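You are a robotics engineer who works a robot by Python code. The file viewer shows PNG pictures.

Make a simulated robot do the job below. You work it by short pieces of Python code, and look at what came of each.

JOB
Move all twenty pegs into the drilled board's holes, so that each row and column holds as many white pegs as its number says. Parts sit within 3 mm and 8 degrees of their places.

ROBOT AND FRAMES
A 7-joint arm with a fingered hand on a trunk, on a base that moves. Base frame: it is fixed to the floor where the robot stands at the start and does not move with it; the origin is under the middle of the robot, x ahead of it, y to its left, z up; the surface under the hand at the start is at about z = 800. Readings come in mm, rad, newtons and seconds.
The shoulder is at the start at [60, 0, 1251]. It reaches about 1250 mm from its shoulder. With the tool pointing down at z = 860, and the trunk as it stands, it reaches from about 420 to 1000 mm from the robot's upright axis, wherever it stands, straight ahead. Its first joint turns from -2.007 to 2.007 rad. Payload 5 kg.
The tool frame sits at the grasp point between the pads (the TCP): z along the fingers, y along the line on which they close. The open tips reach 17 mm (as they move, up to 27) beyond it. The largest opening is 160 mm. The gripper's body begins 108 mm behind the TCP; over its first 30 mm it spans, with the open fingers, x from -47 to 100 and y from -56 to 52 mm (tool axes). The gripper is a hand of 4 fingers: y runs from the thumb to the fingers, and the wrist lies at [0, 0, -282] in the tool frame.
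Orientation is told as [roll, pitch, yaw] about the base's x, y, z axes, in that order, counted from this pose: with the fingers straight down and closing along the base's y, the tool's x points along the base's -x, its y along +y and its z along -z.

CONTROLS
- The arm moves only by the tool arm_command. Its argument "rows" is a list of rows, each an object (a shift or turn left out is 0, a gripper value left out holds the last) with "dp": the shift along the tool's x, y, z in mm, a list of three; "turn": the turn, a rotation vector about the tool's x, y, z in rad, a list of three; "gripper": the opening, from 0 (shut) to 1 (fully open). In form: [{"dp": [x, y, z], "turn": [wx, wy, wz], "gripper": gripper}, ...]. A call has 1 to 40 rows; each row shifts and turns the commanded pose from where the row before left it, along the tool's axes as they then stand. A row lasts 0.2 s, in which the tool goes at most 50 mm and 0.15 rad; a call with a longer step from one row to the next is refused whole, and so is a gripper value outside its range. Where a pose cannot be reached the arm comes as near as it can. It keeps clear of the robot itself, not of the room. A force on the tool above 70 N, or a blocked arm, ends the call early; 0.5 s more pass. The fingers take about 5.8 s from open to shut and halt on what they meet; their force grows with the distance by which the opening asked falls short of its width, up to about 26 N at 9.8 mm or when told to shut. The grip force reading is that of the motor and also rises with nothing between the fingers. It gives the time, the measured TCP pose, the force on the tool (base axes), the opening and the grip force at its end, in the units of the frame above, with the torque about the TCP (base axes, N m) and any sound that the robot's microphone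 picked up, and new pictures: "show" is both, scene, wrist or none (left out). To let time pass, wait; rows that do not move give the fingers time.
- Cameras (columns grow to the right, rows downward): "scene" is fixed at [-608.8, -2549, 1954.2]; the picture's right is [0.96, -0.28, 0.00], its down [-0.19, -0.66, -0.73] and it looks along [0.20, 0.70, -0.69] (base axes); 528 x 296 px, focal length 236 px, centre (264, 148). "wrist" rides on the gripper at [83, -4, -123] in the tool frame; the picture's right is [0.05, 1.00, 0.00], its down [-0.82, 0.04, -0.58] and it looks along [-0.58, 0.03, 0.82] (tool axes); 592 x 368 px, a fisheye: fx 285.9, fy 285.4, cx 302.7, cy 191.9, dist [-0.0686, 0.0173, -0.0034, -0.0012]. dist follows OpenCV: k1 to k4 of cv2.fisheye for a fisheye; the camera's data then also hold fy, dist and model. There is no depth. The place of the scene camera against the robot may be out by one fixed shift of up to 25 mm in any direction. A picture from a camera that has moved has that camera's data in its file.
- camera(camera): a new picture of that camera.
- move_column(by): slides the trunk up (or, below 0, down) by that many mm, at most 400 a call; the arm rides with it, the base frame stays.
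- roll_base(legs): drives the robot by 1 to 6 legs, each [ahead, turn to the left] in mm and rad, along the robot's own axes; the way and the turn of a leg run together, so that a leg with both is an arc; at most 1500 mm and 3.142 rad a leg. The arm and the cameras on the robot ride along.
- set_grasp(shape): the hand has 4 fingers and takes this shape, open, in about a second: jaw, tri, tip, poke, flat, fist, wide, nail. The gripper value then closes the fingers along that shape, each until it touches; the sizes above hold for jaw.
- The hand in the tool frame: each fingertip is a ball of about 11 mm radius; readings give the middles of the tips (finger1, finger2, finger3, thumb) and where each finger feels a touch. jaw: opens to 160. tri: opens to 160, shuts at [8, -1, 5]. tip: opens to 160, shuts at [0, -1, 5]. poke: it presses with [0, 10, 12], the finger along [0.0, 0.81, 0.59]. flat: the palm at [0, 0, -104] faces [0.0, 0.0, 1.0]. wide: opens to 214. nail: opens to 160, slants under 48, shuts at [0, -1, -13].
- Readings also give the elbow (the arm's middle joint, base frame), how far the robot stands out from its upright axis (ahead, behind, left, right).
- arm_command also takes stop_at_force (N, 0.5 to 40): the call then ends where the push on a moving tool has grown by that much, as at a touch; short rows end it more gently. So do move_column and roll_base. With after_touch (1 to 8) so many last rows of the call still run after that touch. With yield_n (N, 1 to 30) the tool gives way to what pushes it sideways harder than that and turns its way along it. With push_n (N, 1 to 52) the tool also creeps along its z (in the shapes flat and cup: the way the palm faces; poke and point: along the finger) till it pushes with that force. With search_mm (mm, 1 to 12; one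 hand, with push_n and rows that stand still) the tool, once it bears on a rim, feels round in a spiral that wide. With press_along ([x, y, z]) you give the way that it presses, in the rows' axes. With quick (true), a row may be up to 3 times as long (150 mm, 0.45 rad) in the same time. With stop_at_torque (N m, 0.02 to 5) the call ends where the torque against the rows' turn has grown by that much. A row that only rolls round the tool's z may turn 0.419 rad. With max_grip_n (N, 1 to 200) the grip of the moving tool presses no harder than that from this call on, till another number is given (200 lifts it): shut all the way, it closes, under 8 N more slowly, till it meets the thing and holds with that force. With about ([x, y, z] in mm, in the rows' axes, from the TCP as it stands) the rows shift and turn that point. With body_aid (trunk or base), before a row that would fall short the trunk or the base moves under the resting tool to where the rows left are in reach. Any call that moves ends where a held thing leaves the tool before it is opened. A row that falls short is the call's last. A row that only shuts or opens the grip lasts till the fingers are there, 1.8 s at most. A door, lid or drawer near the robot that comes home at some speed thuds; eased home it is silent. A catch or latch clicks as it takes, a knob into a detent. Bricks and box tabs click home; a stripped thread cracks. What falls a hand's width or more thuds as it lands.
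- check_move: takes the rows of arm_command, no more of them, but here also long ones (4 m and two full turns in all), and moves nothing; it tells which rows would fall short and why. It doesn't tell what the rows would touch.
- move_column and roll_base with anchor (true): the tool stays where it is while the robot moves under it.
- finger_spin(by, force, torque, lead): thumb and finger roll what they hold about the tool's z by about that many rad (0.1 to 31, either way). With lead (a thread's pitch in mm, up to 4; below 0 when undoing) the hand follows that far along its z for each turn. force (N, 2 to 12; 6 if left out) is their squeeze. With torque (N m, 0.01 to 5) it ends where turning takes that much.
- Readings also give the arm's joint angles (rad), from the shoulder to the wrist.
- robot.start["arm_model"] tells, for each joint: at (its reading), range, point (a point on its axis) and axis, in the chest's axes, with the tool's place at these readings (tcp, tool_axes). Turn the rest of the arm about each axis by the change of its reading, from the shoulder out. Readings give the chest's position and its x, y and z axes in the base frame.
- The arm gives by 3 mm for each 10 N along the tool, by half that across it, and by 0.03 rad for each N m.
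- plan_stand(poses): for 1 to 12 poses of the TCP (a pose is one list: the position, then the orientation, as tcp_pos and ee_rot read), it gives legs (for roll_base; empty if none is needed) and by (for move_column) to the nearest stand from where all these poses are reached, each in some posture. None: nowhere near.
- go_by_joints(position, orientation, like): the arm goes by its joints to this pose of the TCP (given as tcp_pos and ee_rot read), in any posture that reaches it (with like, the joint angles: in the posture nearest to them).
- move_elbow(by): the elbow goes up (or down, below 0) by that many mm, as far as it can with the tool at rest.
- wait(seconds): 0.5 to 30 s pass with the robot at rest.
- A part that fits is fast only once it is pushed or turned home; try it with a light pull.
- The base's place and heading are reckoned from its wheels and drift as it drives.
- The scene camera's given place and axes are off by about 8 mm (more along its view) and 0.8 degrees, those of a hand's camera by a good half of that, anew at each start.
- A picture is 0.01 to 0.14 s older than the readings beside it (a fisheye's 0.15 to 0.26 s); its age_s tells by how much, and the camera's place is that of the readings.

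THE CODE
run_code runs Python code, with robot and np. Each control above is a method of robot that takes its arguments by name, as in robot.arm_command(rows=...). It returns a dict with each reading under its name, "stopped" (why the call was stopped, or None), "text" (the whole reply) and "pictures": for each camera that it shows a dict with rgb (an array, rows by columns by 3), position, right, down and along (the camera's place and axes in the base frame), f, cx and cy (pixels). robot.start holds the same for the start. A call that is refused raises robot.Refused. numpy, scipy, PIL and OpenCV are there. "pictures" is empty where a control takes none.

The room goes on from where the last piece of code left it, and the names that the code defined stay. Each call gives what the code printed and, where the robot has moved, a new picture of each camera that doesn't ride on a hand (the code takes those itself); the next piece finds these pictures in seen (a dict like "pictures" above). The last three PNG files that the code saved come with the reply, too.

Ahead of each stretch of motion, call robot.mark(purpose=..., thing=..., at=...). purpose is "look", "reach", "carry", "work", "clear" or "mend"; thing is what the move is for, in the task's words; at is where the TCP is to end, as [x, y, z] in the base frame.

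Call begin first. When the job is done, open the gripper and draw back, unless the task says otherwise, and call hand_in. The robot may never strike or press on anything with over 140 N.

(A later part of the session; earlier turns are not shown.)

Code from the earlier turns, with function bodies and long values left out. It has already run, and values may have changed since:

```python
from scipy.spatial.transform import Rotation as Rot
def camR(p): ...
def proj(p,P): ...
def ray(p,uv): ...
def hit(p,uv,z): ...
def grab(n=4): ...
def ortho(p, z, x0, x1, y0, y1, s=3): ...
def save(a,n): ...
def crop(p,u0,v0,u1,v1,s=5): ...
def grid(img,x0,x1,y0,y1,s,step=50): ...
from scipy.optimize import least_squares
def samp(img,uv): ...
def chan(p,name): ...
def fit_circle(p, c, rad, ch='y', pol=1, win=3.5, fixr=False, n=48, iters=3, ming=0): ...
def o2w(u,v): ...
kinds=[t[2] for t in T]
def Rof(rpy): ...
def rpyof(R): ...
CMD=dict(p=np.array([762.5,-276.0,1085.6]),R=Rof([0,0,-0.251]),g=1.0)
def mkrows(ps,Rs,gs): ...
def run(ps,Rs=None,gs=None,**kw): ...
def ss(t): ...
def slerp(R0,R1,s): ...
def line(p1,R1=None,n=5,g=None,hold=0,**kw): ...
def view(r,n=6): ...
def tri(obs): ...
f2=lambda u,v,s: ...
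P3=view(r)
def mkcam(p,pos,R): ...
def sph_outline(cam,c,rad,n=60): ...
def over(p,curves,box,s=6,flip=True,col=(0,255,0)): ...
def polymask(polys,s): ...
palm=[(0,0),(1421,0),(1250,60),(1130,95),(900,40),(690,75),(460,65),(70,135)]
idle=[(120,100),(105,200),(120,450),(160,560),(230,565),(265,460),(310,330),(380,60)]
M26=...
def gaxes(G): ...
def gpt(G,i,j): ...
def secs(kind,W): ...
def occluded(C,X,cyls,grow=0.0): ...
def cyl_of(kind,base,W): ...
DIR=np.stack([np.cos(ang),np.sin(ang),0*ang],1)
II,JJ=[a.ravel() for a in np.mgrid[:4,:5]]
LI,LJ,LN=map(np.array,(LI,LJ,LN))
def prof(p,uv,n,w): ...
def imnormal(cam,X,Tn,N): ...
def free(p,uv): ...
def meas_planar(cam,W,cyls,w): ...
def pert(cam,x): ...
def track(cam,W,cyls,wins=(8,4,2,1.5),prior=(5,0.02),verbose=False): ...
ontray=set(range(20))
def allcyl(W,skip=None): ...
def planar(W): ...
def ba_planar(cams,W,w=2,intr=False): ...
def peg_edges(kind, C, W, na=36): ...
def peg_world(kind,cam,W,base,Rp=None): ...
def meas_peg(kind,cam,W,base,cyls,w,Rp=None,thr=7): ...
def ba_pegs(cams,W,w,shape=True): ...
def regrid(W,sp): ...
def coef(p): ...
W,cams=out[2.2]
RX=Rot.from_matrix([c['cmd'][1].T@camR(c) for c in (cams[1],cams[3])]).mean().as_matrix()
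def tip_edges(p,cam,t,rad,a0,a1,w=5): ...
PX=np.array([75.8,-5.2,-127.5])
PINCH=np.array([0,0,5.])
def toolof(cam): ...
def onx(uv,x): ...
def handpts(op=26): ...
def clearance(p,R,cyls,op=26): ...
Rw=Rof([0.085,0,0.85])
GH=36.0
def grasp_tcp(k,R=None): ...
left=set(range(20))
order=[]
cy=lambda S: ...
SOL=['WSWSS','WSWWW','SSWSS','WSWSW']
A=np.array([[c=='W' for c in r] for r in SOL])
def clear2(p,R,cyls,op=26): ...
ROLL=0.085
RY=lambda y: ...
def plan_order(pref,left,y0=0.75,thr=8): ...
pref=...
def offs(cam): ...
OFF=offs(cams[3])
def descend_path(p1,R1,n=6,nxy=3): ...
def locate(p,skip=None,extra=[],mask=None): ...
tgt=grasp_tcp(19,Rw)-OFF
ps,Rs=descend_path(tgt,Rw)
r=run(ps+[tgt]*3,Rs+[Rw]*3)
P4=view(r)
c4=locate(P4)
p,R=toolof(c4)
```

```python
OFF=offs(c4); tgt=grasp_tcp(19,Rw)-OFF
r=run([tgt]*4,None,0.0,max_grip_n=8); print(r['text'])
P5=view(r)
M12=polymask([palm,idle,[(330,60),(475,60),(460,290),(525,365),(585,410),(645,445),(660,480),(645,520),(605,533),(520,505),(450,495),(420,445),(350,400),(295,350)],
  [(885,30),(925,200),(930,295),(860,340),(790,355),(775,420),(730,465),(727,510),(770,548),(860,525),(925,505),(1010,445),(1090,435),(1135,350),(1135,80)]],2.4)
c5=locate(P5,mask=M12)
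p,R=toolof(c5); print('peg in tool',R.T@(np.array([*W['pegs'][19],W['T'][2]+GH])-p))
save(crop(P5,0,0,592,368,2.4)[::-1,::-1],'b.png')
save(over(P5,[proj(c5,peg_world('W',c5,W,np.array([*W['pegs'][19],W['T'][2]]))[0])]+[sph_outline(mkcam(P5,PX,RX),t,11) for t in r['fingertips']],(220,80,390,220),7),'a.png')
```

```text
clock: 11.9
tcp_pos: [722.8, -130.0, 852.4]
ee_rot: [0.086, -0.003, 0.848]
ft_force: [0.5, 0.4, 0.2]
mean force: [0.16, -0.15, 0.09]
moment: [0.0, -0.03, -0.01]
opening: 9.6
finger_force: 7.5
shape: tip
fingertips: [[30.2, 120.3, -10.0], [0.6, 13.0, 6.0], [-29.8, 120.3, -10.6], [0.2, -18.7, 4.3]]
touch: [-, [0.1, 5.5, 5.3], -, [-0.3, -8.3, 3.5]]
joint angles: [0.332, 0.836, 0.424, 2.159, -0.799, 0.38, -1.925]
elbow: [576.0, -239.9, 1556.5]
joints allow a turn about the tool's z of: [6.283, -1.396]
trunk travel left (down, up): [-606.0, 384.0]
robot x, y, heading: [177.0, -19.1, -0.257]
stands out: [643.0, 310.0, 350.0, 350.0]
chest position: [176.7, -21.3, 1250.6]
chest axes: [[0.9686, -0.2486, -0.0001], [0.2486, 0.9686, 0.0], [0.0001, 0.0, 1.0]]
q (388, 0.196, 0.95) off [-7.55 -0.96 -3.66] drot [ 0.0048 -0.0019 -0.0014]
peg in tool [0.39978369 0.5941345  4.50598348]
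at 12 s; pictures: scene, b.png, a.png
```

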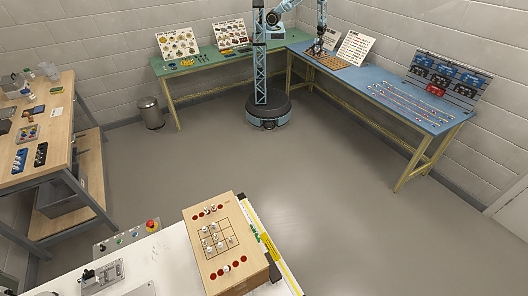

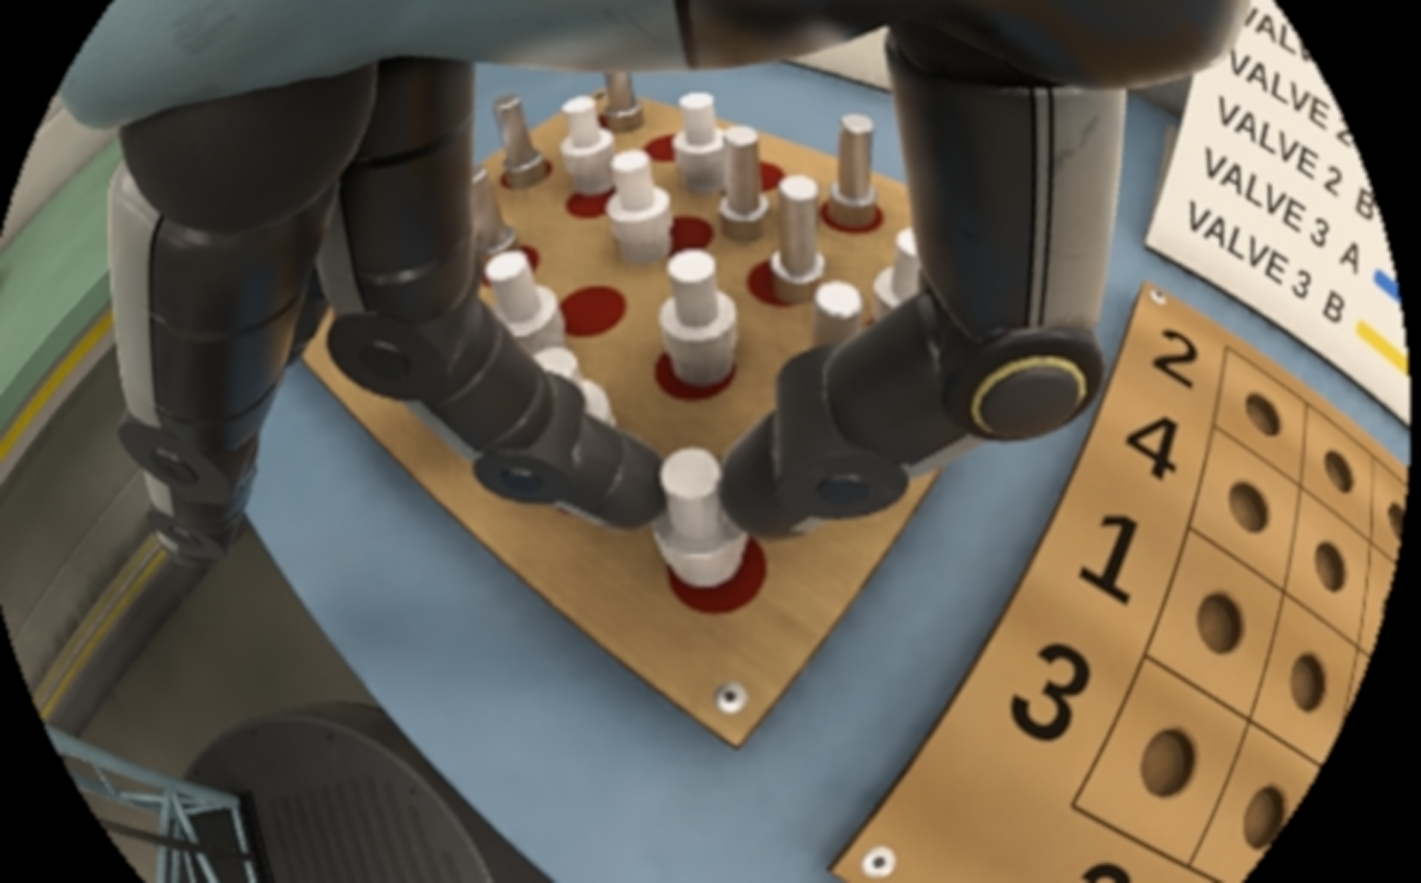

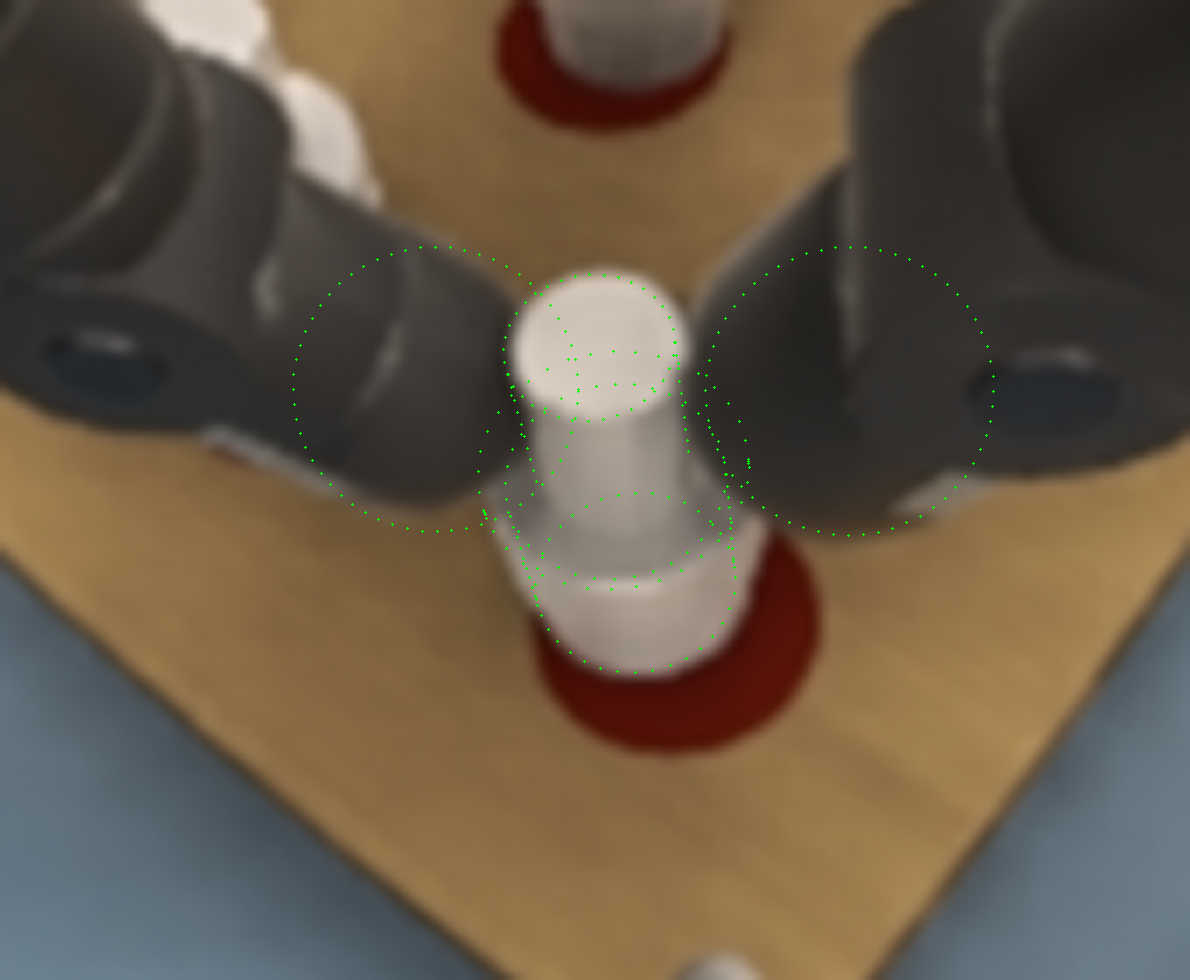

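```python
cams=cams[:4]+[c4]
W,cams=ba_planar(cams,W,2); regrid(W,gpt(W['T'],II,JJ)+W['so']); cams=[track(c,W,allcyl(W),wins=(2,1.5),verbose=True) for c in cams]
W['SW'][1]=13
for w in (2,1.5,1.5): W,M=ba_pegs(cams,W,w); print(W['SW'].round(2),W['SS'].round(2))
print(W['T'],W['B'])
MH=polymask([[(560,380),(645,445),(652,480),(640,515),(605,525),(520,505)],[(790,400),(738,465),(735,510),(770,535),(860,520)]],2.4)
def fit_held(kind,cam,h0,x0=0.0,wins=(6,3,2,1.5),base0=None,sh=0.4):
    t,R=toolof(cam); pin=t+R@PINCH; c=dict(cam); c['mask']=MH
    def pose(x):
        Rp=Rot.from_rotvec([x[3],x[4],0]).as_matrix(); return pin+R@[x[0],x[1],0]-Rp[:,2]*x[2],Rp
    x=np.array([x0,0,h0,0,0.])
    for w in wins:
        b,Rp=pose(x); idx,uv,n=meas_peg(kind,c,W,b,[],w,Rp,thr=3.5)
        def f(x):
            b,Rp=pose(x); return np.r_[((proj(c,peg_world(kind,c,W,b,Rp)[0][idx])-uv)*n).sum(1),np.repeat([(x[2]-h0)/sh,(x[0]-x0)/1.5],16)*0.25]
        s=least_squares(f,x,loss='soft_l1' if w>2.5 else 'cauchy',f_scale=max(0.35,w/6),x_scale=[1,1,1,.03,.03]); x=s.x
    b,Rp=pose(x); tag=peg_world(kind,c,W,b,Rp)[3][idx]
    print('held x,y,h',x[:3].round(2),'tilt deg',np.degrees(x[3:]).round(2),'n',len(idx),'nbottom',(tag==0).sum(),'res',np.median(np.abs(s.fun[:len(idx)])).round(2))
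    return dict(base=b,Rp=Rp,x=x,uv=uv,res=np.median(np.abs(s.fun[:len(idx)])),bt=R.T@(b-t),at=R.T@Rp[:,2])
c5=locate(P5,mask=M12); t,R=toolof(c5); h5=(t+R@PINCH)[2]-W['T'][2]; print(h5)
hd=fit_held('W',c5,h5)
save(over(P5,[hd['uv']],(250,100,360,200),8),'a.png')
```

```text
res [(np.float64(0.125), np.int64(1333)), (np.float64(0.077), np.int64(998)), (np.float64(0.101), np.int64(962))] [ 0.  0. -0.  0. -0.]
[819.33907925  83.79680838   0.21818226  48.08113998  49.96864829] 0.3 0.09
[ 0.0392 -0.1318  0.1307  0.0002  0.0002  0.0002] (632, 0.101, 0.99)
[ 0.0139 -0.0686 -0.0106  0.0001  0.      0.    ] (1088, 0.1, 1.0)
[-0.0253 -0.1287 -0.0247  0.0003 -0.0001  0.0001] (650, 0.103, 1.0)
[-0.0673 -0.2617 -0.1003  0.0008 -0.0005  0.0004] (513, 0.186, 0.99)
[-0.0103 -0.1069 -0.071   0.0004 -0.0002  0.0001] (406, 0.197, 0.97)
res 0.20053256775206418 7222
[ 9.18 13.05 11.08 22.69  6.32 41.81] [ 9.04 10.7   5.89 43.61]
res 0.19728236873361296 7207
[ 9.18 13.03 11.09 22.69  6.31 41.8 ] [ 9.12 10.76  5.91 43.58]
res 0.19962642865515534 7205
[ 9.18 13.03 11.09 22.69  6.31 41.8 ] [ 9.14 10.79  5.91 43.56]
[819.33907925  83.79680838 808.12986481   0.21818226  48.08113998  13.54680655] [ 901.4        -238.3         810.            0.2185       46.9          10.35382283]
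q (386, 0.197, 0.95) off [-7.51 -0.93 -3.69] drot [ 0.0046 -0.0019 -0.0017]
35.41667626940546
held x,y,h [ 0.34 -0.21 35.51] tilt deg [-0.16  0.16] n 81 nbottom 17 res 0.25
at 12 s; pictures: a.png
```

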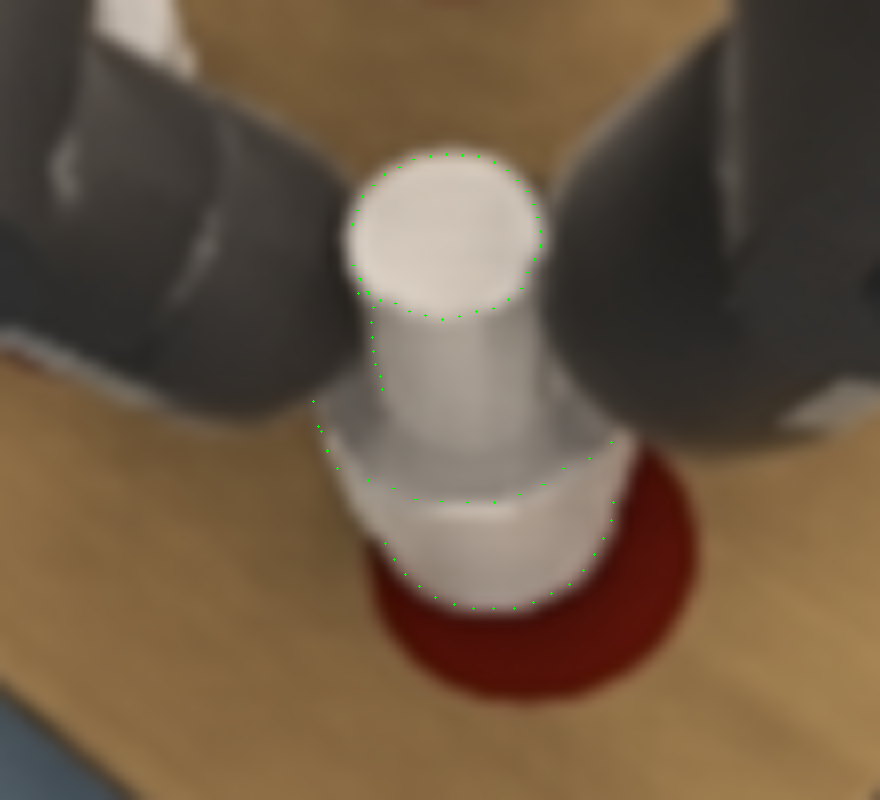

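```python
def peg_clear(base,cyls,kind):
    if not cyls: return 99.
    C=np.array(cyls); o=99.
    for (x,y,r,z0,z1) in cyl_of(kind,base,W):
        dr=np.maximum(np.hypot(C[:,0]-x,C[:,1]-y)-C[:,2]-r,0); dz=np.maximum(np.maximum(z0-C[:,4],C[:,3]-z1),0); o=min(o,np.hypot(dr,dz).min())
    return o
def arc_path(p1,R1,ztop,cyls,kind=None,h=36,op=26,vmax=225,marg=9):
    p0=CMD['p'];R0=CMD['R'];D=np.linalg.norm((p1-p0)[:2]); a=np.linalg.norm(Rot.from_matrix(R0.T@R1).as_rotvec())
    Txy=max(1.5*D/vmax,1.5*a/0.68,0.8); up=max(ztop-p0[2],0); dn=p0[2]+up-p1[2]; Tl=0.5+up/110; Td=0.6+abs(dn)/100
    def at(t,t1,td):
        s=ss((t-t1)/Txy); p=p0+(p1-p0)*s; p[2]=p0[2]+up*ss(t/Tl)-dn*ss((t-td)/Td); return p,slerp(R0,R1,s)
    def cl(p,R):
        c=min(clear2(p+OFF,R,cyls,op))
        return min(c,peg_clear(p+OFF+R@PINCH-[0,0,h],cyls,kind)) if kind else c
    c0=min(marg,cl(p0,R0)-0.7); c1=min(marg,cl(p1,R1)-0.7)
    for t1 in np.arange(0.3,Tl+0.11,0.1):
        if all(cl(*at(t,t1-0.1,99))>=c0 for t in np.arange(0.05,Tl+0.3,0.05)): break
    for lag in np.arange(0.2,Td+0.11,0.1):
        td=t1+Txy+lag-Td
        if all(cl(*at(t,t1+0.1,td))>=c1 for t in np.arange(max(td,Tl),td+Td,0.05)): break
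    Tt=td+Td; n=int(np.ceil(Tt/0.2)); P=[at(Tt*(i+1)/n,t1,td) for i in range(n)]
    print('path',n,'rows, clearance',round(min(cl(*at(t,t1,td)) for t in np.arange(0,Tt,0.05)),1))
    return [p for p,_ in P],[R for _,R in P]
ontray.discard(19); cur=dict(k=19,hole=(1,4),h=hd['x'][2],x=hd['x'][0])
hole=gpt(W['B'],1,4); OFF=offs(c5)
tgt=hole+[0,0,6+cur['h']]-Rw@PINCH-OFF
ps,Rs=arc_path(tgt,Rw,CMD['p'][2]+45,allcyl(W),'W',op=12)
robot.mark(purpose="carry",thing="white peg",at=(tgt-[0,0,15]).tolist())
r=run(ps+[tgt]*3,Rs+[Rw]*3); print(r['text'])
P6=view(r); c6=locate(P6,extra=cyl_of('W',hole+[0,0,6],W),mask=M12)
hd=fit_held('W',c6,cur['h'],cur['x']); print('base-hole',(hd['base']-hole).round(2))
save(over(P6,[meas_planar(c6,W,allcyl(W)+cyl_of('W',hd['base'],W),2)[1]],(0,0,592,368),2.4),'b.png')
save(over(P6,[hd['uv'],proj(c6,hole+W['B'][5]*DIR)],(250,90,360,200),8),'a.png')
```

```text
path 15 rows, clearance 16.0
clock: 16.0
tcp_pos: [904.3, -429.5, 859.9]
ee_rot: [0.088, -0.006, 0.848]
ft_force: [-0.3, 0.0, -0.6]
mean force: [0.0, -0.01, 0.07]
moment: [-0.01, 0.0, -0.01]
opening: 9.9
finger_force: 7.9
shape: tip
fingertips: [[30.4, 97.2, 4.4], [0.6, 13.0, 6.0], [-29.9, 97.1, 4.5], [0.0, -18.3, 3.3]]
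touch: [-, [-0.1, 4.9, 5.4], -, [-0.2, -7.0, 3.5]]
joint angles: [0.627, 1.161, 0.586, 1.337, -0.663, 0.93, -2.553]
elbow: [556.8, -385.8, 1416.9]
joints allow a turn about the tool's z of: [6.283, -0.524]
trunk travel left (down, up): [-606.0, 384.0]
robot x, y, heading: [177.0, -19.1, -0.257]
stands out: [885.0, 310.0, 350.0, 350.0]
chest position: [176.6, -21.4, 1250.6]
chest axes: [[0.9686, -0.2487, -0.0001], [0.2487, 0.9686, 0.0001], [0.0001, -0.0001, 1.0]]
q (408, 0.301, 0.85) off [-8.83 -0.06 -4.9 ] drot [ 0.0065  0.0006 -0.0006]
held x,y,h [-0.43 -0.54 35.52] tilt deg [0.28 1.15] n 82 nbottom 17 res 0.21
base-hole [-1.35  1.01  4.75]
at 16 s; pictures: scene, b.png, a.png
```

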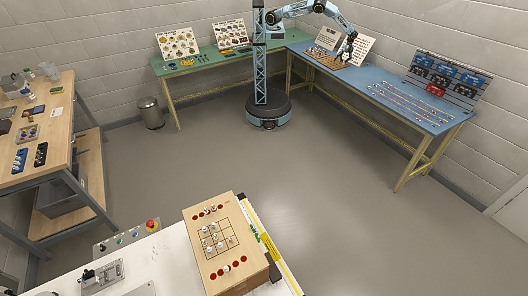

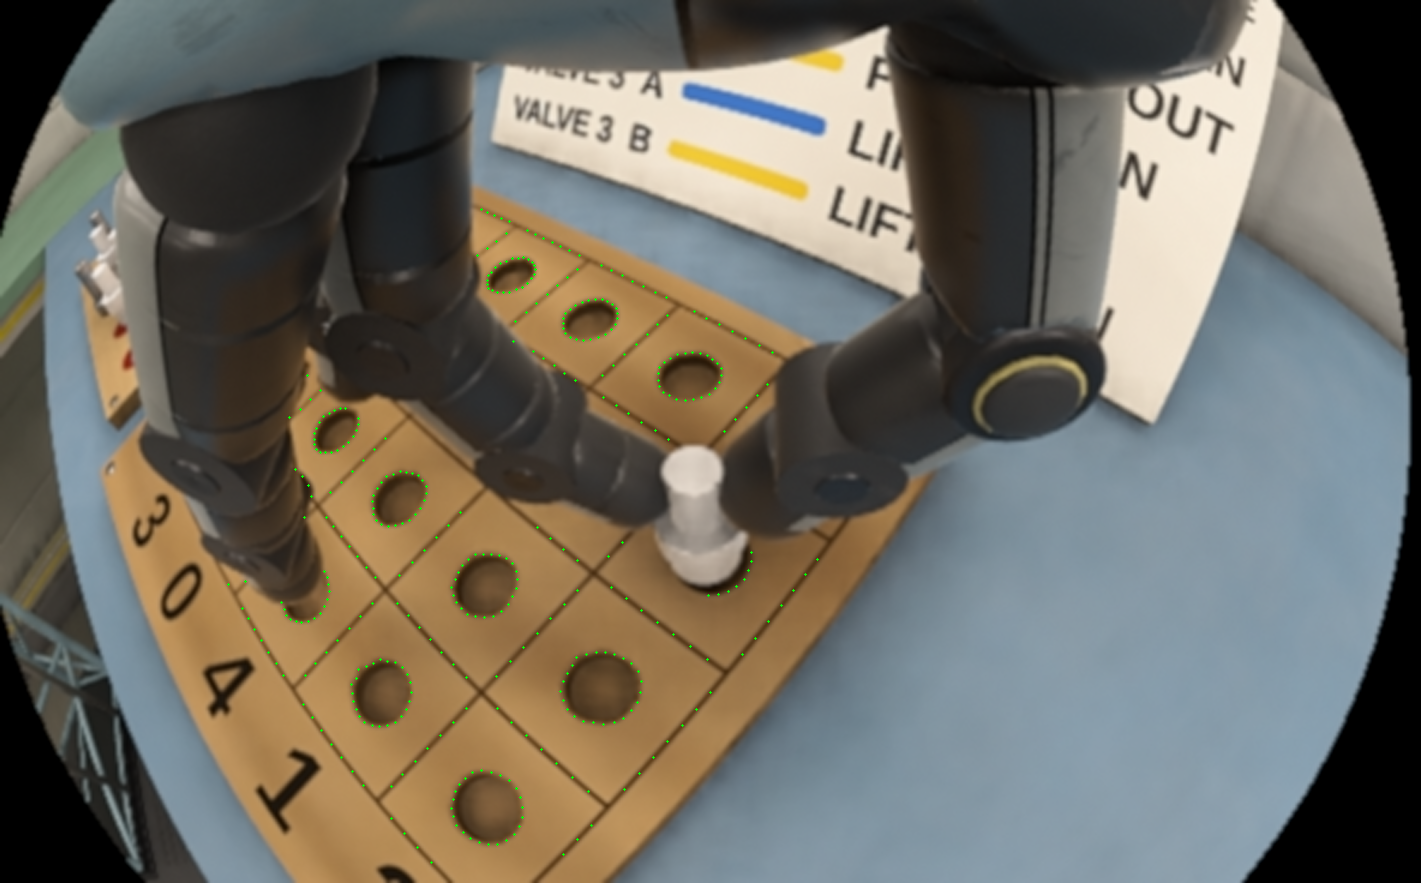

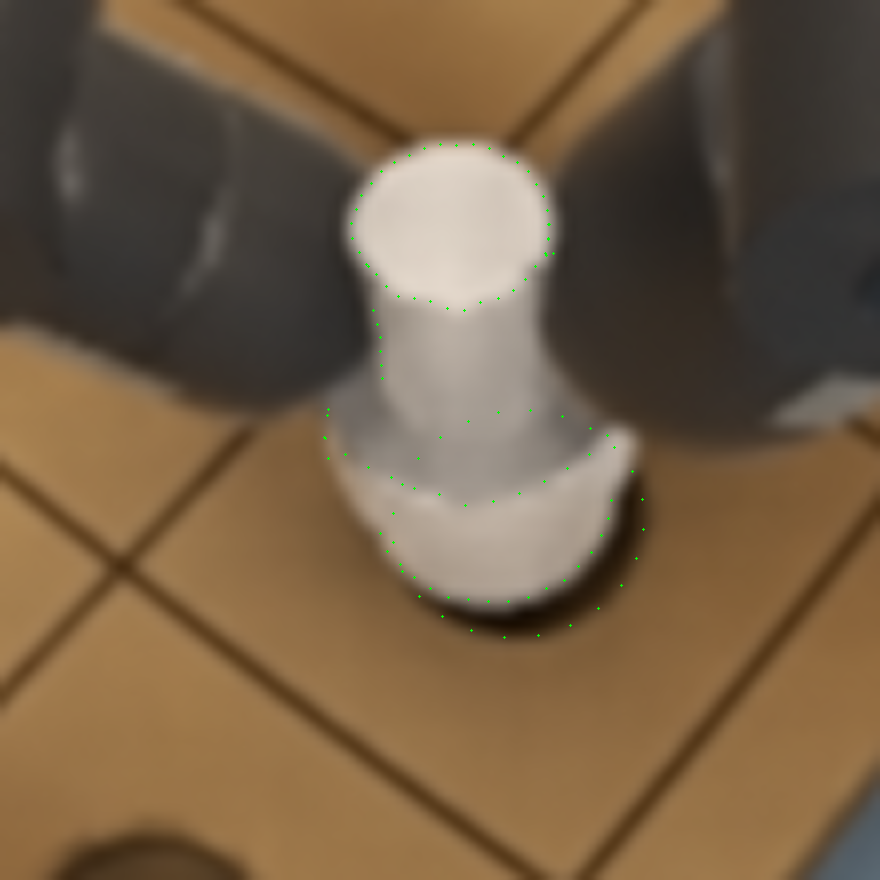

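```python
M12=M12|polymask([[(120,300),(140,460),(200,560),(280,608),(325,590),(318,530),(298,480),(305,370),(330,395),(370,400),(380,300)]],2.4)
c6=locate(P6,extra=cyl_of('W',hole+[0,0,6],W),mask=M12)
def holefit(c,cyls):
    idx,uv,n=meas_planar(c,W,cyls,2); X,N,ty=planar(W); X=X[idx];N=N[idx];ty=ty[idx]; h=(ty==0)[:,None]
    f=lambda x:((proj(pert(c,x),X+h*(N*x[6]+[0,0,x[7]]))-uv)*n).sum(1)
    s=least_squares(f,np.zeros(8),loss='cauchy',f_scale=0.3,x_scale='jac'); print(s.x.round(4),[np.median(np.abs(s.fun[ty==t])).round(3) for t in (0,2)])
holefit(c6,cyl_of('W',hole+[0,0,5],W))
for c in cams: holefit(c,allcyl(W)+cy([19]))
save(crop(P6,300,5,460,130,8)[::-1,::-1],'a.png')
```

```text
q (390, 0.298, 0.86) off [-8.82 -0.06 -4.99] drot [ 0.0072  0.0006 -0.0007]
[-0.8108  0.6001  0.0228 -0.0038 -0.0039 -0.0012 -0.0366 -1.045 ] [np.float64(0.23), np.float64(0.072)]
[ 0.0749 -0.4733 -0.0831  0.0011  0.0002  0.     -0.0829 -0.5212] [np.float64(0.085), np.float64(0.116)]
[ 0.0297 -0.0653 -0.0452  0.0002  0.0001 -0.      0.08   -0.3149] [np.float64(0.122), np.float64(0.041)]
[ 0.0874 -0.157  -0.1553  0.0007  0.0003 -0.     -0.0004 -0.6093] [np.float64(0.121), np.float64(0.064)]
[ 0.0219 -0.1975 -0.2319  0.0011  0.0001 -0.0002 -0.1193 -0.7202] [np.float64(0.102), np.float64(0.062)]
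[ 0.1183 -0.3227 -0.2101  0.0016  0.0006  0.     -0.1634 -0.8274] [np.float64(0.129), np.float64(0.044)]
at 16 s; pictures: a.png
```

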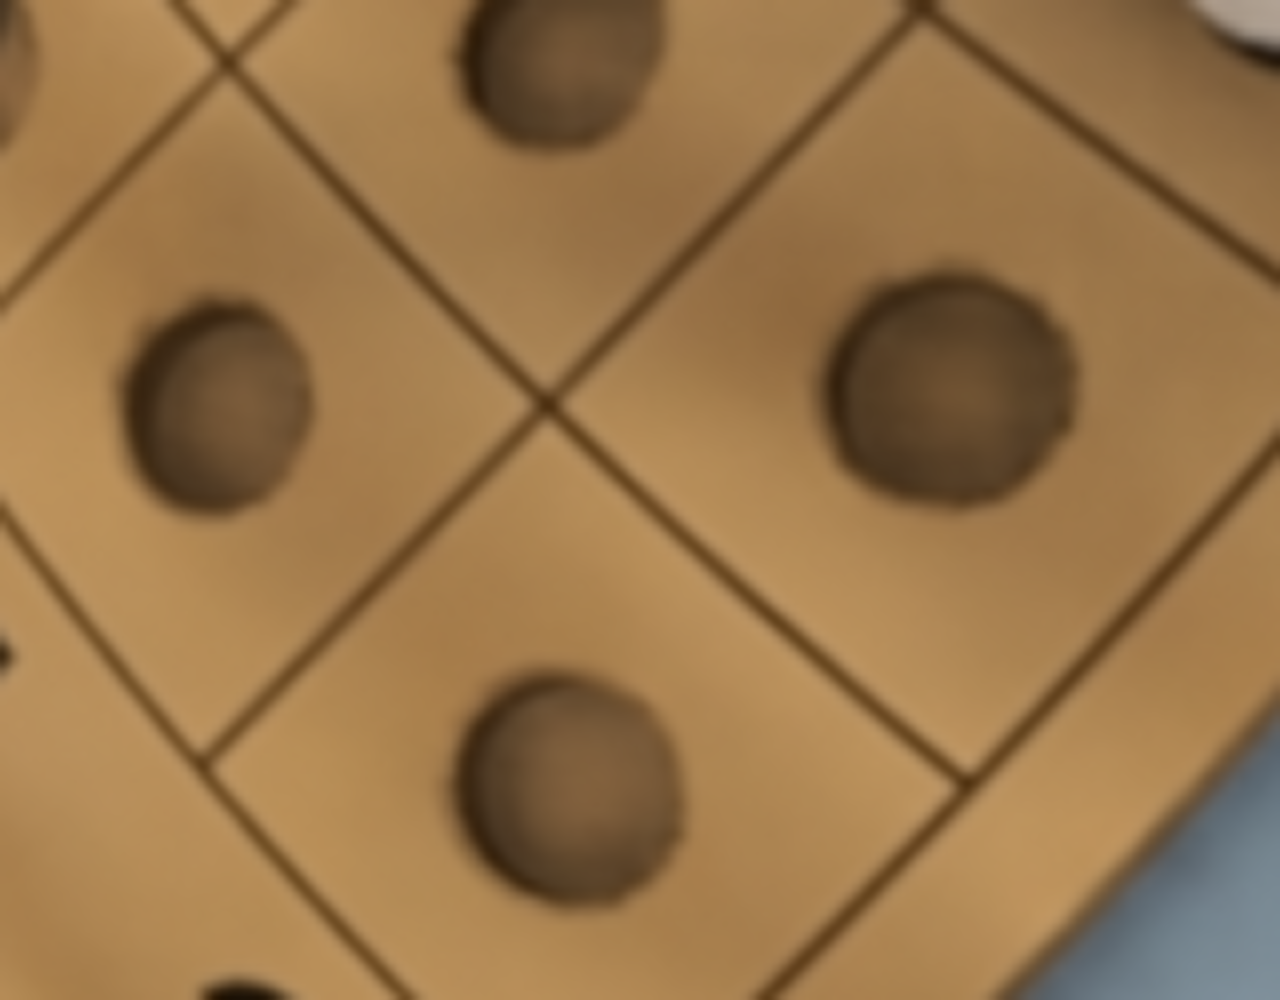

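```python
def planar(W):
    Xh=(gpt(W['B'],II,JJ)[:,None]+W['B'][5]*DIR-[0,0,0.9]).reshape(-1,3); Xs=((gpt(W['T'],II,JJ)+W['so'])[:,None]+W['T'][5]*DIR).reshape(-1,3)
    Xl=gpt(W['B'],LI,LJ); N=np.vstack([np.tile(DIR,(40,1)),np.array(gaxes(W['B']))[LN]])
    return np.vstack([Xh,Xs,Xl]),N,np.r_[np.zeros(len(Xh)),np.ones(len(Xs)),2*np.ones(len(Xl))].astype(int)
WT=np.array([0.3,1,1.])
def track(cam,W,cyls,wins=(8,4,2,1.5),prior=(5,0.02),verbose=False):
    coef(cam); x=np.zeros(8); X,_,ty=planar(W)
    for w in wins:
        idx,uv,n=meas_planar(pert(cam,x),W,cyls,w); t=ty[idx]; wt=WT[t] if w<2.5 else 1
        f=lambda x:np.r_[wt*(((proj(pert(cam,x),X[idx])-uv)*n).sum(1)+x[6]*(t==0)+x[7]*(t==1)),0.25*x[:3]/prior[0],0.25*x[3:6]/prior[1],x[6:]]
        x=least_squares(f,x,loss='soft_l1' if w>3 else 'cauchy',f_scale=max(0.2,w/8),x_scale=[1,1,1,.004,.004,.004,1,1]).x
    res=f(x)[:-8]; c=pert(cam,x); c['q']=(len(idx),round(float(np.median(np.abs(res))),3),round(float((np.abs(res)<0.5).mean()),2))
    if verbose: print(x.round(4),c['q'])
    return c
ontray.add(19)
cams=[track(c,W,allcyl(W),wins=(2,1.5)) for c in cams]
W,cams=ba_planar(cams,W,2); regrid(W,gpt(W['T'],II,JJ)+W['so']); cams=[track(c,W,allcyl(W),wins=(2,1.5),verbose=True) for c in cams]
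for w in (1.5,1.5): W,M=ba_pegs(cams,W,w); print(W['SW'].round(2),W['SS'].round(2))
print(W['T'],W['B'])
for p in (P3,P4): locate(p)
c5=locate(P5,mask=M12); t,R=toolof(c5); h5=(t+R@PINCH)[2]-W['T'][2]; hd=fit_held('W',c5,h5); cur.update(h=h5,x=hd['x'][0])
ontray.discard(19)
c6=locate(P6,extra=cyl_of('W',hole+[0,0,6],W),mask=M12)
hd=fit_held('W',c6,cur['h'],cur['x']); print('base-hole',(hd['base']-hole).round(2))
```

```text
res [(np.float64(0.125), np.int64(1332)), (np.float64(0.075), np.int64(985)), (np.float64(0.063), np.int64(960))] [ 0.  0.  0.  0. -0.]
[819.27346136  83.32233101   0.21862795  48.01936253  49.93296736] 0.31 0.09
[ 0.0409 -0.102   0.2313 -0.      0.0003  0.0003 -0.0154  0.0783] (631, 0.078, 0.99)
[ 0.1552  0.0192  0.1387 -0.0001  0.0003 -0.      0.0805 -0.0039] (1087, 0.052, 1.0)
[-0.1133 -0.2145 -0.0289  0.0006 -0.0006  0.0003  0.0317 -0.0321] (646, 0.065, 1.0)
[ 0.0251 -0.205   0.0041  0.0005 -0.0001  0.0004 -0.0567 -0.0153] (511, 0.043, 1.0)
[ 0.0465 -0.0484  0.0058  0.0002  0.      0.     -0.0808 -0.0942] (402, 0.038, 1.0)
res 0.188270549917306 7212
[ 9.17 12.94 11.07 22.65  6.3  41.73] [ 9.13 10.81  5.87 43.61]
res 0.19623698442999465 7217
[ 9.16 12.93 11.08 22.67  6.31 41.74] [ 9.14 10.81  5.88 43.55]
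[819.27346136  83.32233101 807.62911942   0.21862795  48.01936253  13.52093556] [ 901.4        -238.3         810.            0.2185       46.9          10.29068225]
q (511, 0.044, 1.0) off [-8.28  0.46 -4.46] drot [-0.0015 -0.0029  0.0001]
q (399, 0.038, 1.0) off [-8.04 -1.01 -3.9 ] drot [ 0.0046 -0.0018 -0.0015]
q (385, 0.035, 1.0) off [-7.35 -1.08 -4.4 ] drot [ 0.0043 -0.0024 -0.0013]
held x,y,h [ 0.43 -0.23 35.3 ] tilt deg [-0.18  0.16] n 81 nbottom 17 res 0.23
q (391, 0.054, 1.0) off [-9.02 -0.04 -5.12] drot [ 0.0044 -0.0034 -0.0019]
held x,y,h [-0.28 -0.56 35.23] tilt deg [0.16 0.93] n 82 nbottom 17 res 0.21
base-hole [-1.48  0.84  4.81]
at 16 s; pictures: none, as the robot has not moved
```

```python
e=hd['base']-hole; p0=CMD['p'].copy(); OFF=offs(c6)
zs=[3.8,2.2,0,-2.3,-4.2,-5.8,-7.2,-8.6,-10,-11.4]
ps=[p0-np.r_[e[:2]*(0.8 if i==0 else 1),e[2]-z] for i,z in enumerate(zs)]
r=run(ps,stop_at_force=2.5); print(r['text'])
r=robot.wait(seconds=0.5); print(r['text'])
CMD['p'][2]=r['tcp_pos'][2]+0.3
P7=view(r); c7=locate(P7,extra=cyl_of('W',hole-[0,0,6],W),mask=M12)
hd=fit_held('W',c7,cur['h'],cur['x']); print('base-hole',(hd['base']-hole).round(2))
save(over(P7,[hd['uv'],proj(c7,hole+W['B'][5]*DIR)],(250,90,360,200),8),'a.png')
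```

```text
STOPPED stopped in row 7: the force on the tool changed by as much as was asked; the commanded pose now lies on the row's line, as far along as the tool got
clock: 18.0
tcp_pos: [905.7, -431.2, 851.2]
ee_rot: [0.088, -0.004, 0.848]
ft_force: [-0.3, -0.6, 0.4]
moment: [0.02, 0.01, 0.03]
opening: 10.3
finger_force: 8.4
shape: tip
fingertips: [[30.4, 97.2, 4.4], [0.6, 13.0, 6.0], [-29.9, 97.1, 4.5], [-0.6, -17.0, 2.4]]
touch: [-, [0.4, 5.5, 5.0], -, [-0.1, -7.9, 4.4]]
joint angles: [0.621, 1.176, 0.581, 1.323, -0.667, 0.927, -2.555]
elbow: [557.5, -386.0, 1407.6]
joints allow a turn about the tool's z of: [6.283, -0.524]
trunk travel left (down, up): [-606.0, 384.0]
robot x, y, heading: [177.0, -19.1, -0.257]
stands out: [888.0, 310.0, 350.0, 350.0]
chest position: [176.7, -21.5, 1250.6]
chest axes: [[0.9686, -0.2487, -0.0002], [0.2487, 0.9686, 0.0001], [0.0002, -0.0002, 1.0]]
stopped in row 7: the force on the tool changed by as much as was asked; the commanded pose now lies on the row's line, as far along as the tool got
clock: 18.5
tcp_pos: [905.6, -431.2, 851.4]
ee_rot: [0.087, -0.004, 0.85]
ft_force: [0.1, 0.0, -0.9]
mean force: [-0.04, 0.03, -0.34]
moment: [0.0, -0.01, -0.01]
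opening: 10.3
finger_force: 9.0
shape: tip
fingertips: [[30.4, 97.2, 4.4], [0.6, 13.0, 6.0], [-29.9, 97.1, 4.5], [-0.6, -17.0, 2.4]]
touch: [-, [-0.7, 5.1, 4.9], -, [-0.2, -7.2, 4.1]]
joint angles: [0.621, 1.176, 0.581, 1.323, -0.667, 0.927, -2.555]
elbow: [557.5, -386.0, 1407.6]
trunk travel left (down, up): [-606.0, 384.0]
robot x, y, heading: [177.0, -19.1, -0.257]
stands out: [887.0, 310.0, 350.0, 350.0]
chest position: [176.6, -21.4, 1250.6]
chest axes: [[0.9686, -0.2486, -0.0001], [0.2486, 0.9686, 0.0001], [0.0001, -0.0001, 1.0]]
q (353, 0.054, 1.0) off [-8.18 -0.23 -5.44] drot [ 0.005  -0.0033 -0.0022]
held x,y,h [-0.42 -0.19 35.23] tilt deg [0.67 0.52] n 77 nbottom 17 res 0.21
base-hole [ 0.91  0.47 -3.96]
at 18 s; pictures: scene, a.png
```

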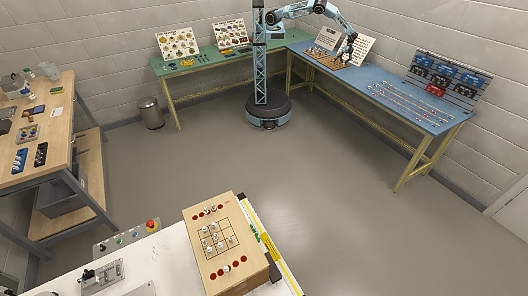

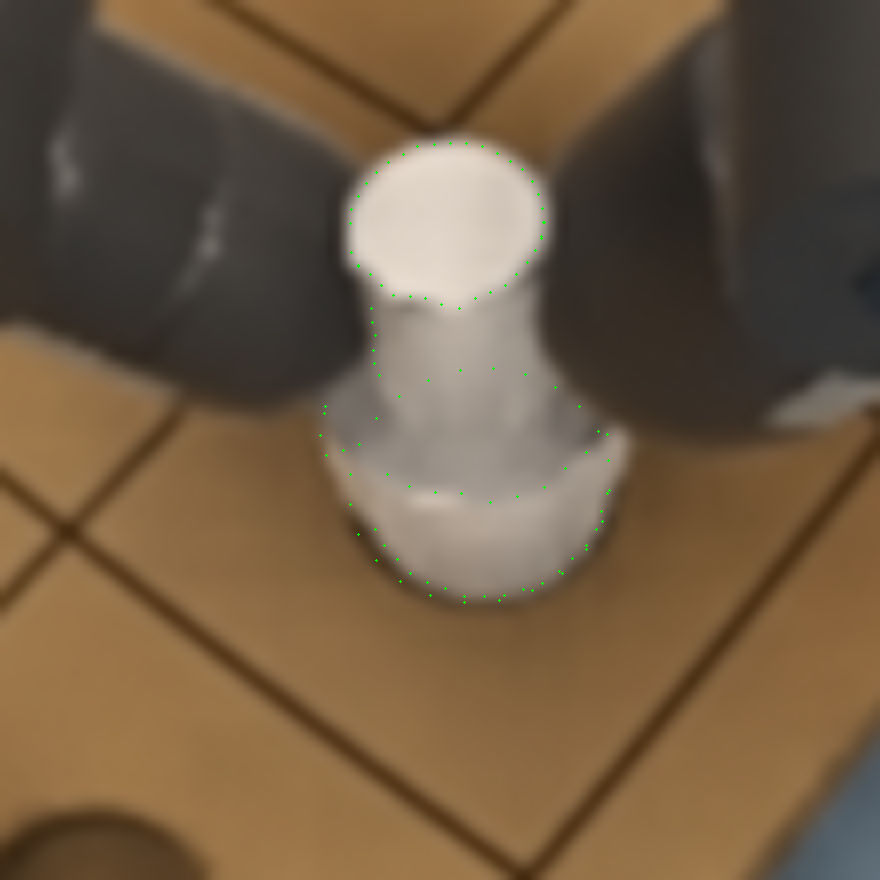

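```python
P7b=grab(24); c7b=mkcam(P7b,c7['position'],camR(c7))
ims=[]
for (i,j) in [(0,2),(0,3),(0,4),(2,1),(2,2),(3,3)]:
    h=gpt(W['B'],i,j); o=ortho(c7b,810,h[0]-14,h[0]+14,h[1]-14,h[1]+14,14)[:390,:390]
    v=h-c7['position']; print(i,j,(v[:2]/-v[2]).round(2), np.linalg.norm(v[:2]/v[2]).round(2))
    d=v[:2]/np.linalg.norm(v[:2]); s=np.arange(-13,13.1,1); print(np.round(samp(chan(P7b,'r'),proj(c7b,h+np.c_[s[:,None]*d,0*s]))).astype(int))
    ims.append((o-20)*2.0)
save(np.vstack([np.hstack(ims[:3]),np.hstack(ims[3:])]),'a.png')
```

```text
0 2 [0.39 1.05] 1.12
[184 175 158 138 126 122 120 119 117 114 111 109 105 100  90  76  63  57  55  60  80 113 145 171 187 195 197]
0 3 [0.45 0.77] 0.89
[154 149 132 111 101  99  98  96  95  95  95  92  90  88  85  80  72  59  50  45  53  80 116 144 163 174 178]
0 4 [0.51 0.48] 0.71
[53 54 55 56 57 58 58 58 58 58 59 58 58 59 59 59 59 59 59 59 59 59 59 60 60 60 60]
2 1 [-0.24  1.21] 1.23
[173 163 143 123 114 111 109 107 106 104 103 102  97  86  70  56  50  49  49  55  74 101 129 151 166 175 179]
2 2 [-0.18  0.92] 0.94
[168 159 137 116 109 109 108 109 110 111 110 107 102  97  92  86  73  59  53  52  59  83 116 142 160 169 171]
3 3 [-0.4   0.58] 0.7
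[165 161 142 123 120 121 123 124 122 121 120 119 116 111 103  95  91  86  70  61  61  81 125 157 171 176 177]
at 18 s; pictures: a.png
```

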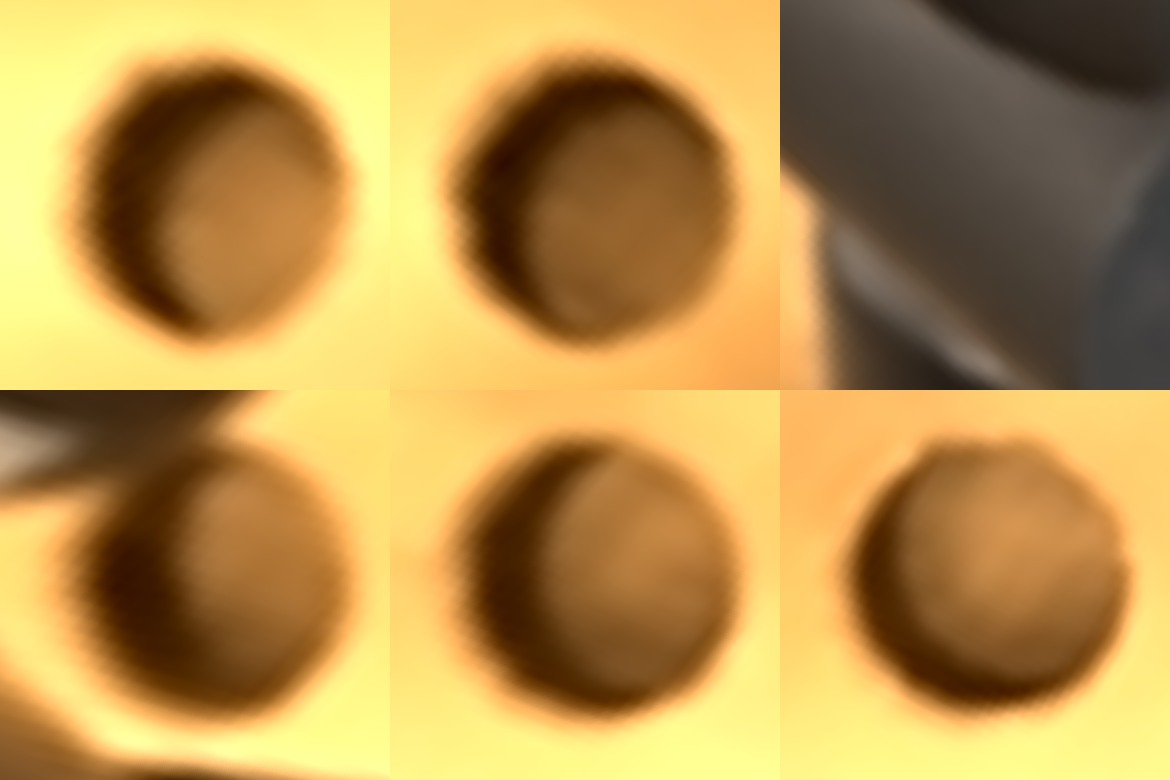

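```python
p0=CMD['p'].copy()
ps=[p0+[-0.5,-0.25,-z] for z in (1.3,2.6,3.6,4.0,4.0,4.0,4.0)]
r=run(ps,stop_at_force=7); print(r['text'])
P8=view(r); c8=locate(P8,extra=cyl_of('W',hole-[0,0,6],W),mask=M12)
hd=fit_held('W',c8,cur['h'],cur['x']); print('base-hole',(hd['base']-hole).round(2))
save(over(P8,[proj(c8,peg_world('W',c8,W,hole-[0,0,7])[0])],(250,90,360,200),8),'a.png')
```

```text
clock: 20.4
tcp_pos: [906.0, -431.4, 847.9]
ee_rot: [0.087, -0.004, 0.85]
ft_force: [0.5, -1.4, -0.7]
mean force: [0.08, 0.21, -0.21]
moment: [0.01, 0.02, -0.03]
opening: 10.3
finger_force: 7.7
shape: tip
fingertips: [[30.4, 97.2, 4.4], [0.6, 13.0, 6.0], [-29.9, 97.1, 4.5], [-0.6, -17.0, 2.4]]
touch: [-, [0.7, 5.3, 5.0], -, [-0.2, -7.5, 3.6]]
joint angles: [0.621, 1.178, 0.579, 1.325, -0.667, 0.922, -2.555]
elbow: [559.3, -386.7, 1408.1]
joints allow a turn about the tool's z of: [6.283, -0.524]
trunk travel left (down, up): [-606.0, 384.0]
robot x, y, heading: [177.0, -19.1, -0.257]
stands out: [887.0, 310.0, 350.0, 350.0]
chest position: [176.6, -21.4, 1250.6]
chest axes: [[0.9686, -0.2486, -0.0001], [0.2486, 0.9686, 0.0001], [0.0001, -0.0001, 1.0]]
q (351, 0.056, 1.0) off [-8.51  0.17 -3.96] drot [ 0.0048 -0.0036 -0.0022]
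held x,y,h [-0.55 -0.25 35.22] tilt deg [ 1.92 -0.74] n 78 nbottom 15 res 0.28
base-hole [ 0.98  1.44 -6.46]
at 20 s; pictures: scene, a.png
```

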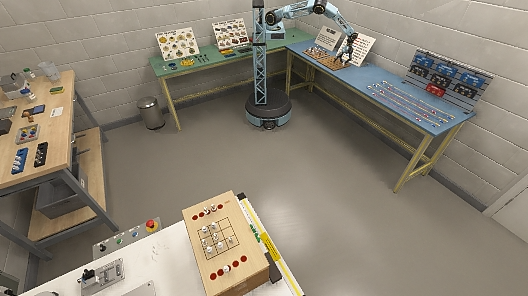

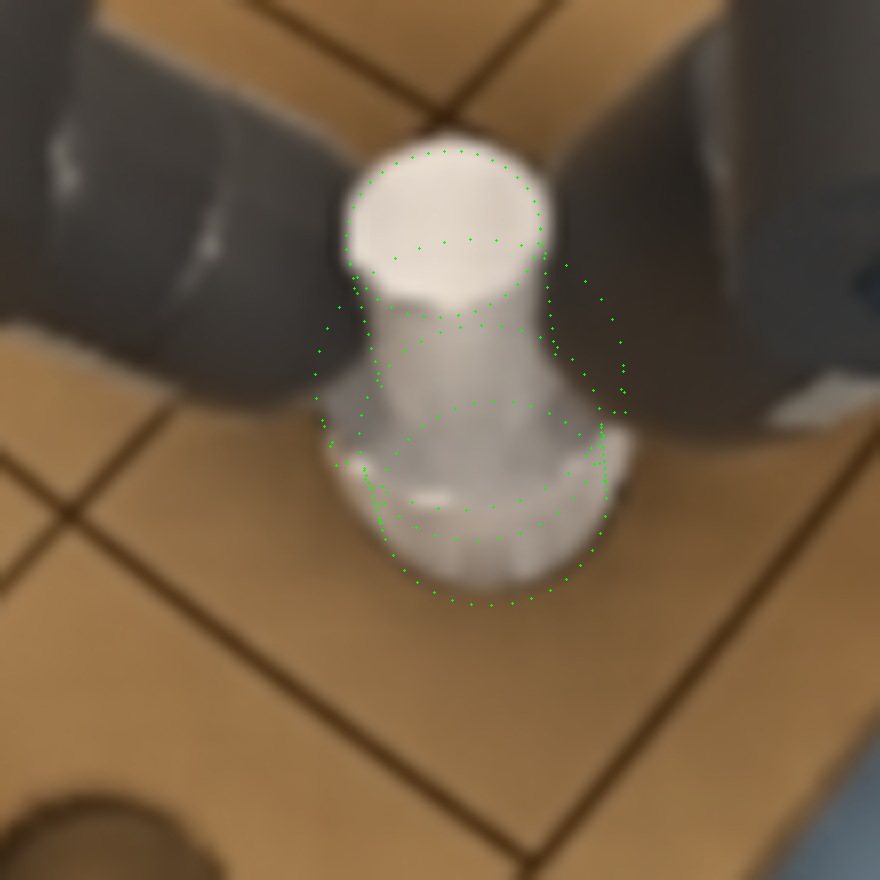

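```python
p0=CMD['p'].copy()
ps=[p0+[0,0,-z] for z in (1.5,2.8,2.8,2.8,2.8)]
r=run(ps,stop_at_force=9); print(r['text'])
P9=view(r); c9=locate(P9,extra=cyl_of('W',hole-[0,0,6],W),mask=M12)
t,R=toolof(c9); print('pinch-hole',(t+R@PINCH-hole).round(2))
save(over(P9,[proj(c9,peg_world('W',c9,W,hole-[0,0,7])[0])],(250,90,360,200),8),'a.png')
```

```text
clock: 21.6
tcp_pos: [904.9, -432.0, 845.7]
ee_rot: [0.087, -0.005, 0.848]
ft_force: [-0.4, 0.0, 0.0]
mean force: [0.78, 0.42, -0.11]
moment: [0.0, 0.02, -0.04]
opening: 10.3
finger_force: 7.8
shape: tip
fingertips: [[30.4, 97.2, 4.4], [0.6, 13.0, 6.0], [-29.9, 97.1, 4.5], [-0.6, -17.0, 2.4]]
touch: [-, [0.5, 4.4, 5.4], -, [-0.4, -7.4, 4.3]]
joint angles: [0.623, 1.182, 0.578, 1.325, -0.668, 0.92, -2.555]
elbow: [560.5, -384.6, 1405.7]
joints allow a turn about the tool's z of: [6.283, -0.524]
trunk travel left (down, up): [-606.0, 384.0]
robot x, y, heading: [177.0, -19.1, -0.257]
stands out: [886.0, 310.0, 350.0, 350.0]
chest position: [176.6, -21.4, 1250.6]
chest axes: [[0.9686, -0.2486, -0.0001], [0.2486, 0.9686, 0.0001], [0.0001, -0.0001, 1.0]]
q (347, 0.051, 1.0) off [-9.4  -0.57 -4.  ] drot [ 0.0053 -0.0037 -0.0021]
pinch-hole [-0.92 -0.72 25.92]
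at 22 s; pictures: scene, a.png
```

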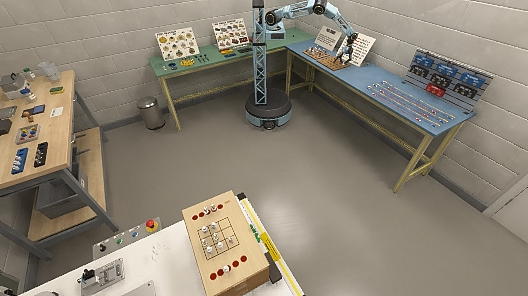

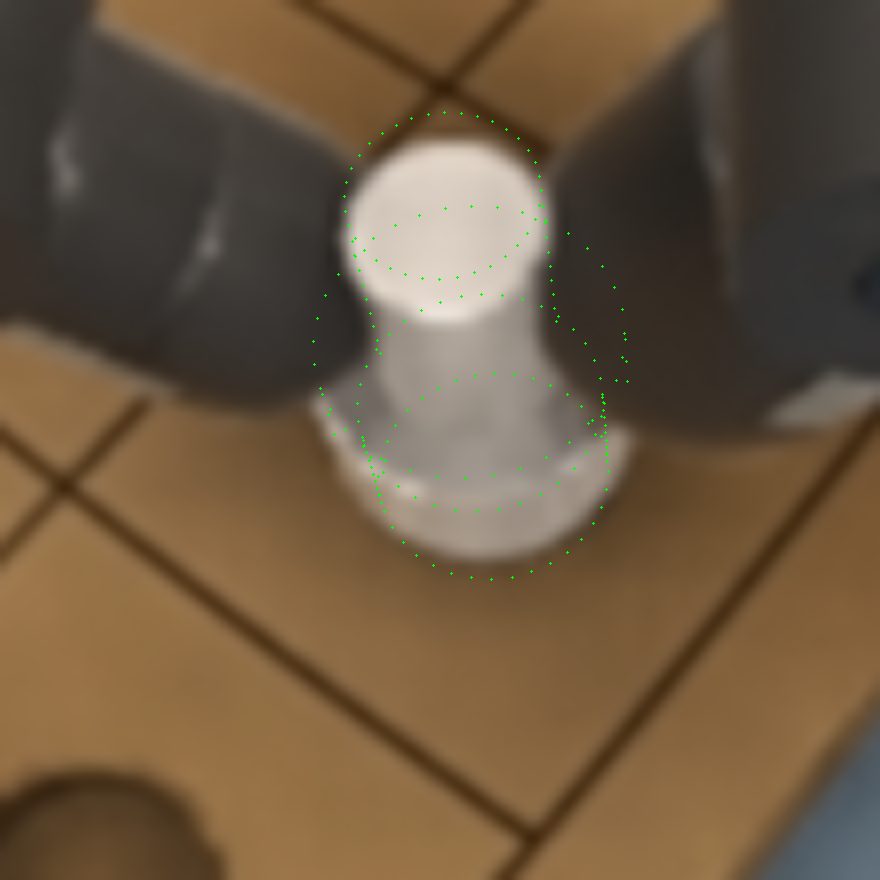

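```python
p0=CMD['p'].copy()
ps=[p0+[0.4,0.3,-z] for z in (1.5,2.8,2.8,2.8,2.8)]
r=run(ps,stop_at_force=12); print(r['text'])
P10=view(r); c10=locate(P10,extra=cyl_of('W',hole-[0,0,9],W),mask=M12)
t,R=toolof(c10); print('pinch-hole',(t+R@PINCH-hole).round(2))
save(over(P10,[proj(c10,peg_world('W',c10,W,hole-[0,0,10])[0])],(250,90,360,200),8),'a.png')
```

```text
clock: 22.9
tcp_pos: [905.7, -431.2, 844.6]
ee_rot: [0.085, -0.005, 0.848]
ft_force: [0.4, 0.1, 4.6]
mean force: [-0.39, 0.62, 4.11]
moment: [0.0, -0.05, -0.02]
opening: 10.6
finger_force: 8.0
shape: tip
fingertips: [[30.4, 97.2, 4.4], [-0.2, 13.3, 5.7], [-29.9, 97.1, 4.5], [-0.6, -17.0, 2.4]]
touch: [-, [0.5, 6.4, 4.4], -, [0.1, -7.0, 3.6]]
joint angles: [0.62, 1.185, 0.578, 1.321, -0.668, 0.918, -2.553]
elbow: [559.6, -385.5, 1405.6]
joints allow a turn about the tool's z of: [6.283, -0.524]
trunk travel left (down, up): [-606.0, 384.0]
robot x, y, heading: [177.0, -19.1, -0.257]
stands out: [887.0, 310.0, 350.0, 350.0]
chest position: [177.4, -21.5, 1249.8]
chest axes: [[0.9686, -0.2487, 0.0001], [0.2487, 0.9686, 0.0], [-0.0001, 0.0001, 1.0]]
q (346, 0.058, 1.0) off [-8.6   0.13 -2.66] drot [ 0.0045 -0.004  -0.0022]
pinch-hole [ 0.28  0.27 24.46]
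at 23 s; pictures: scene, a.png
```

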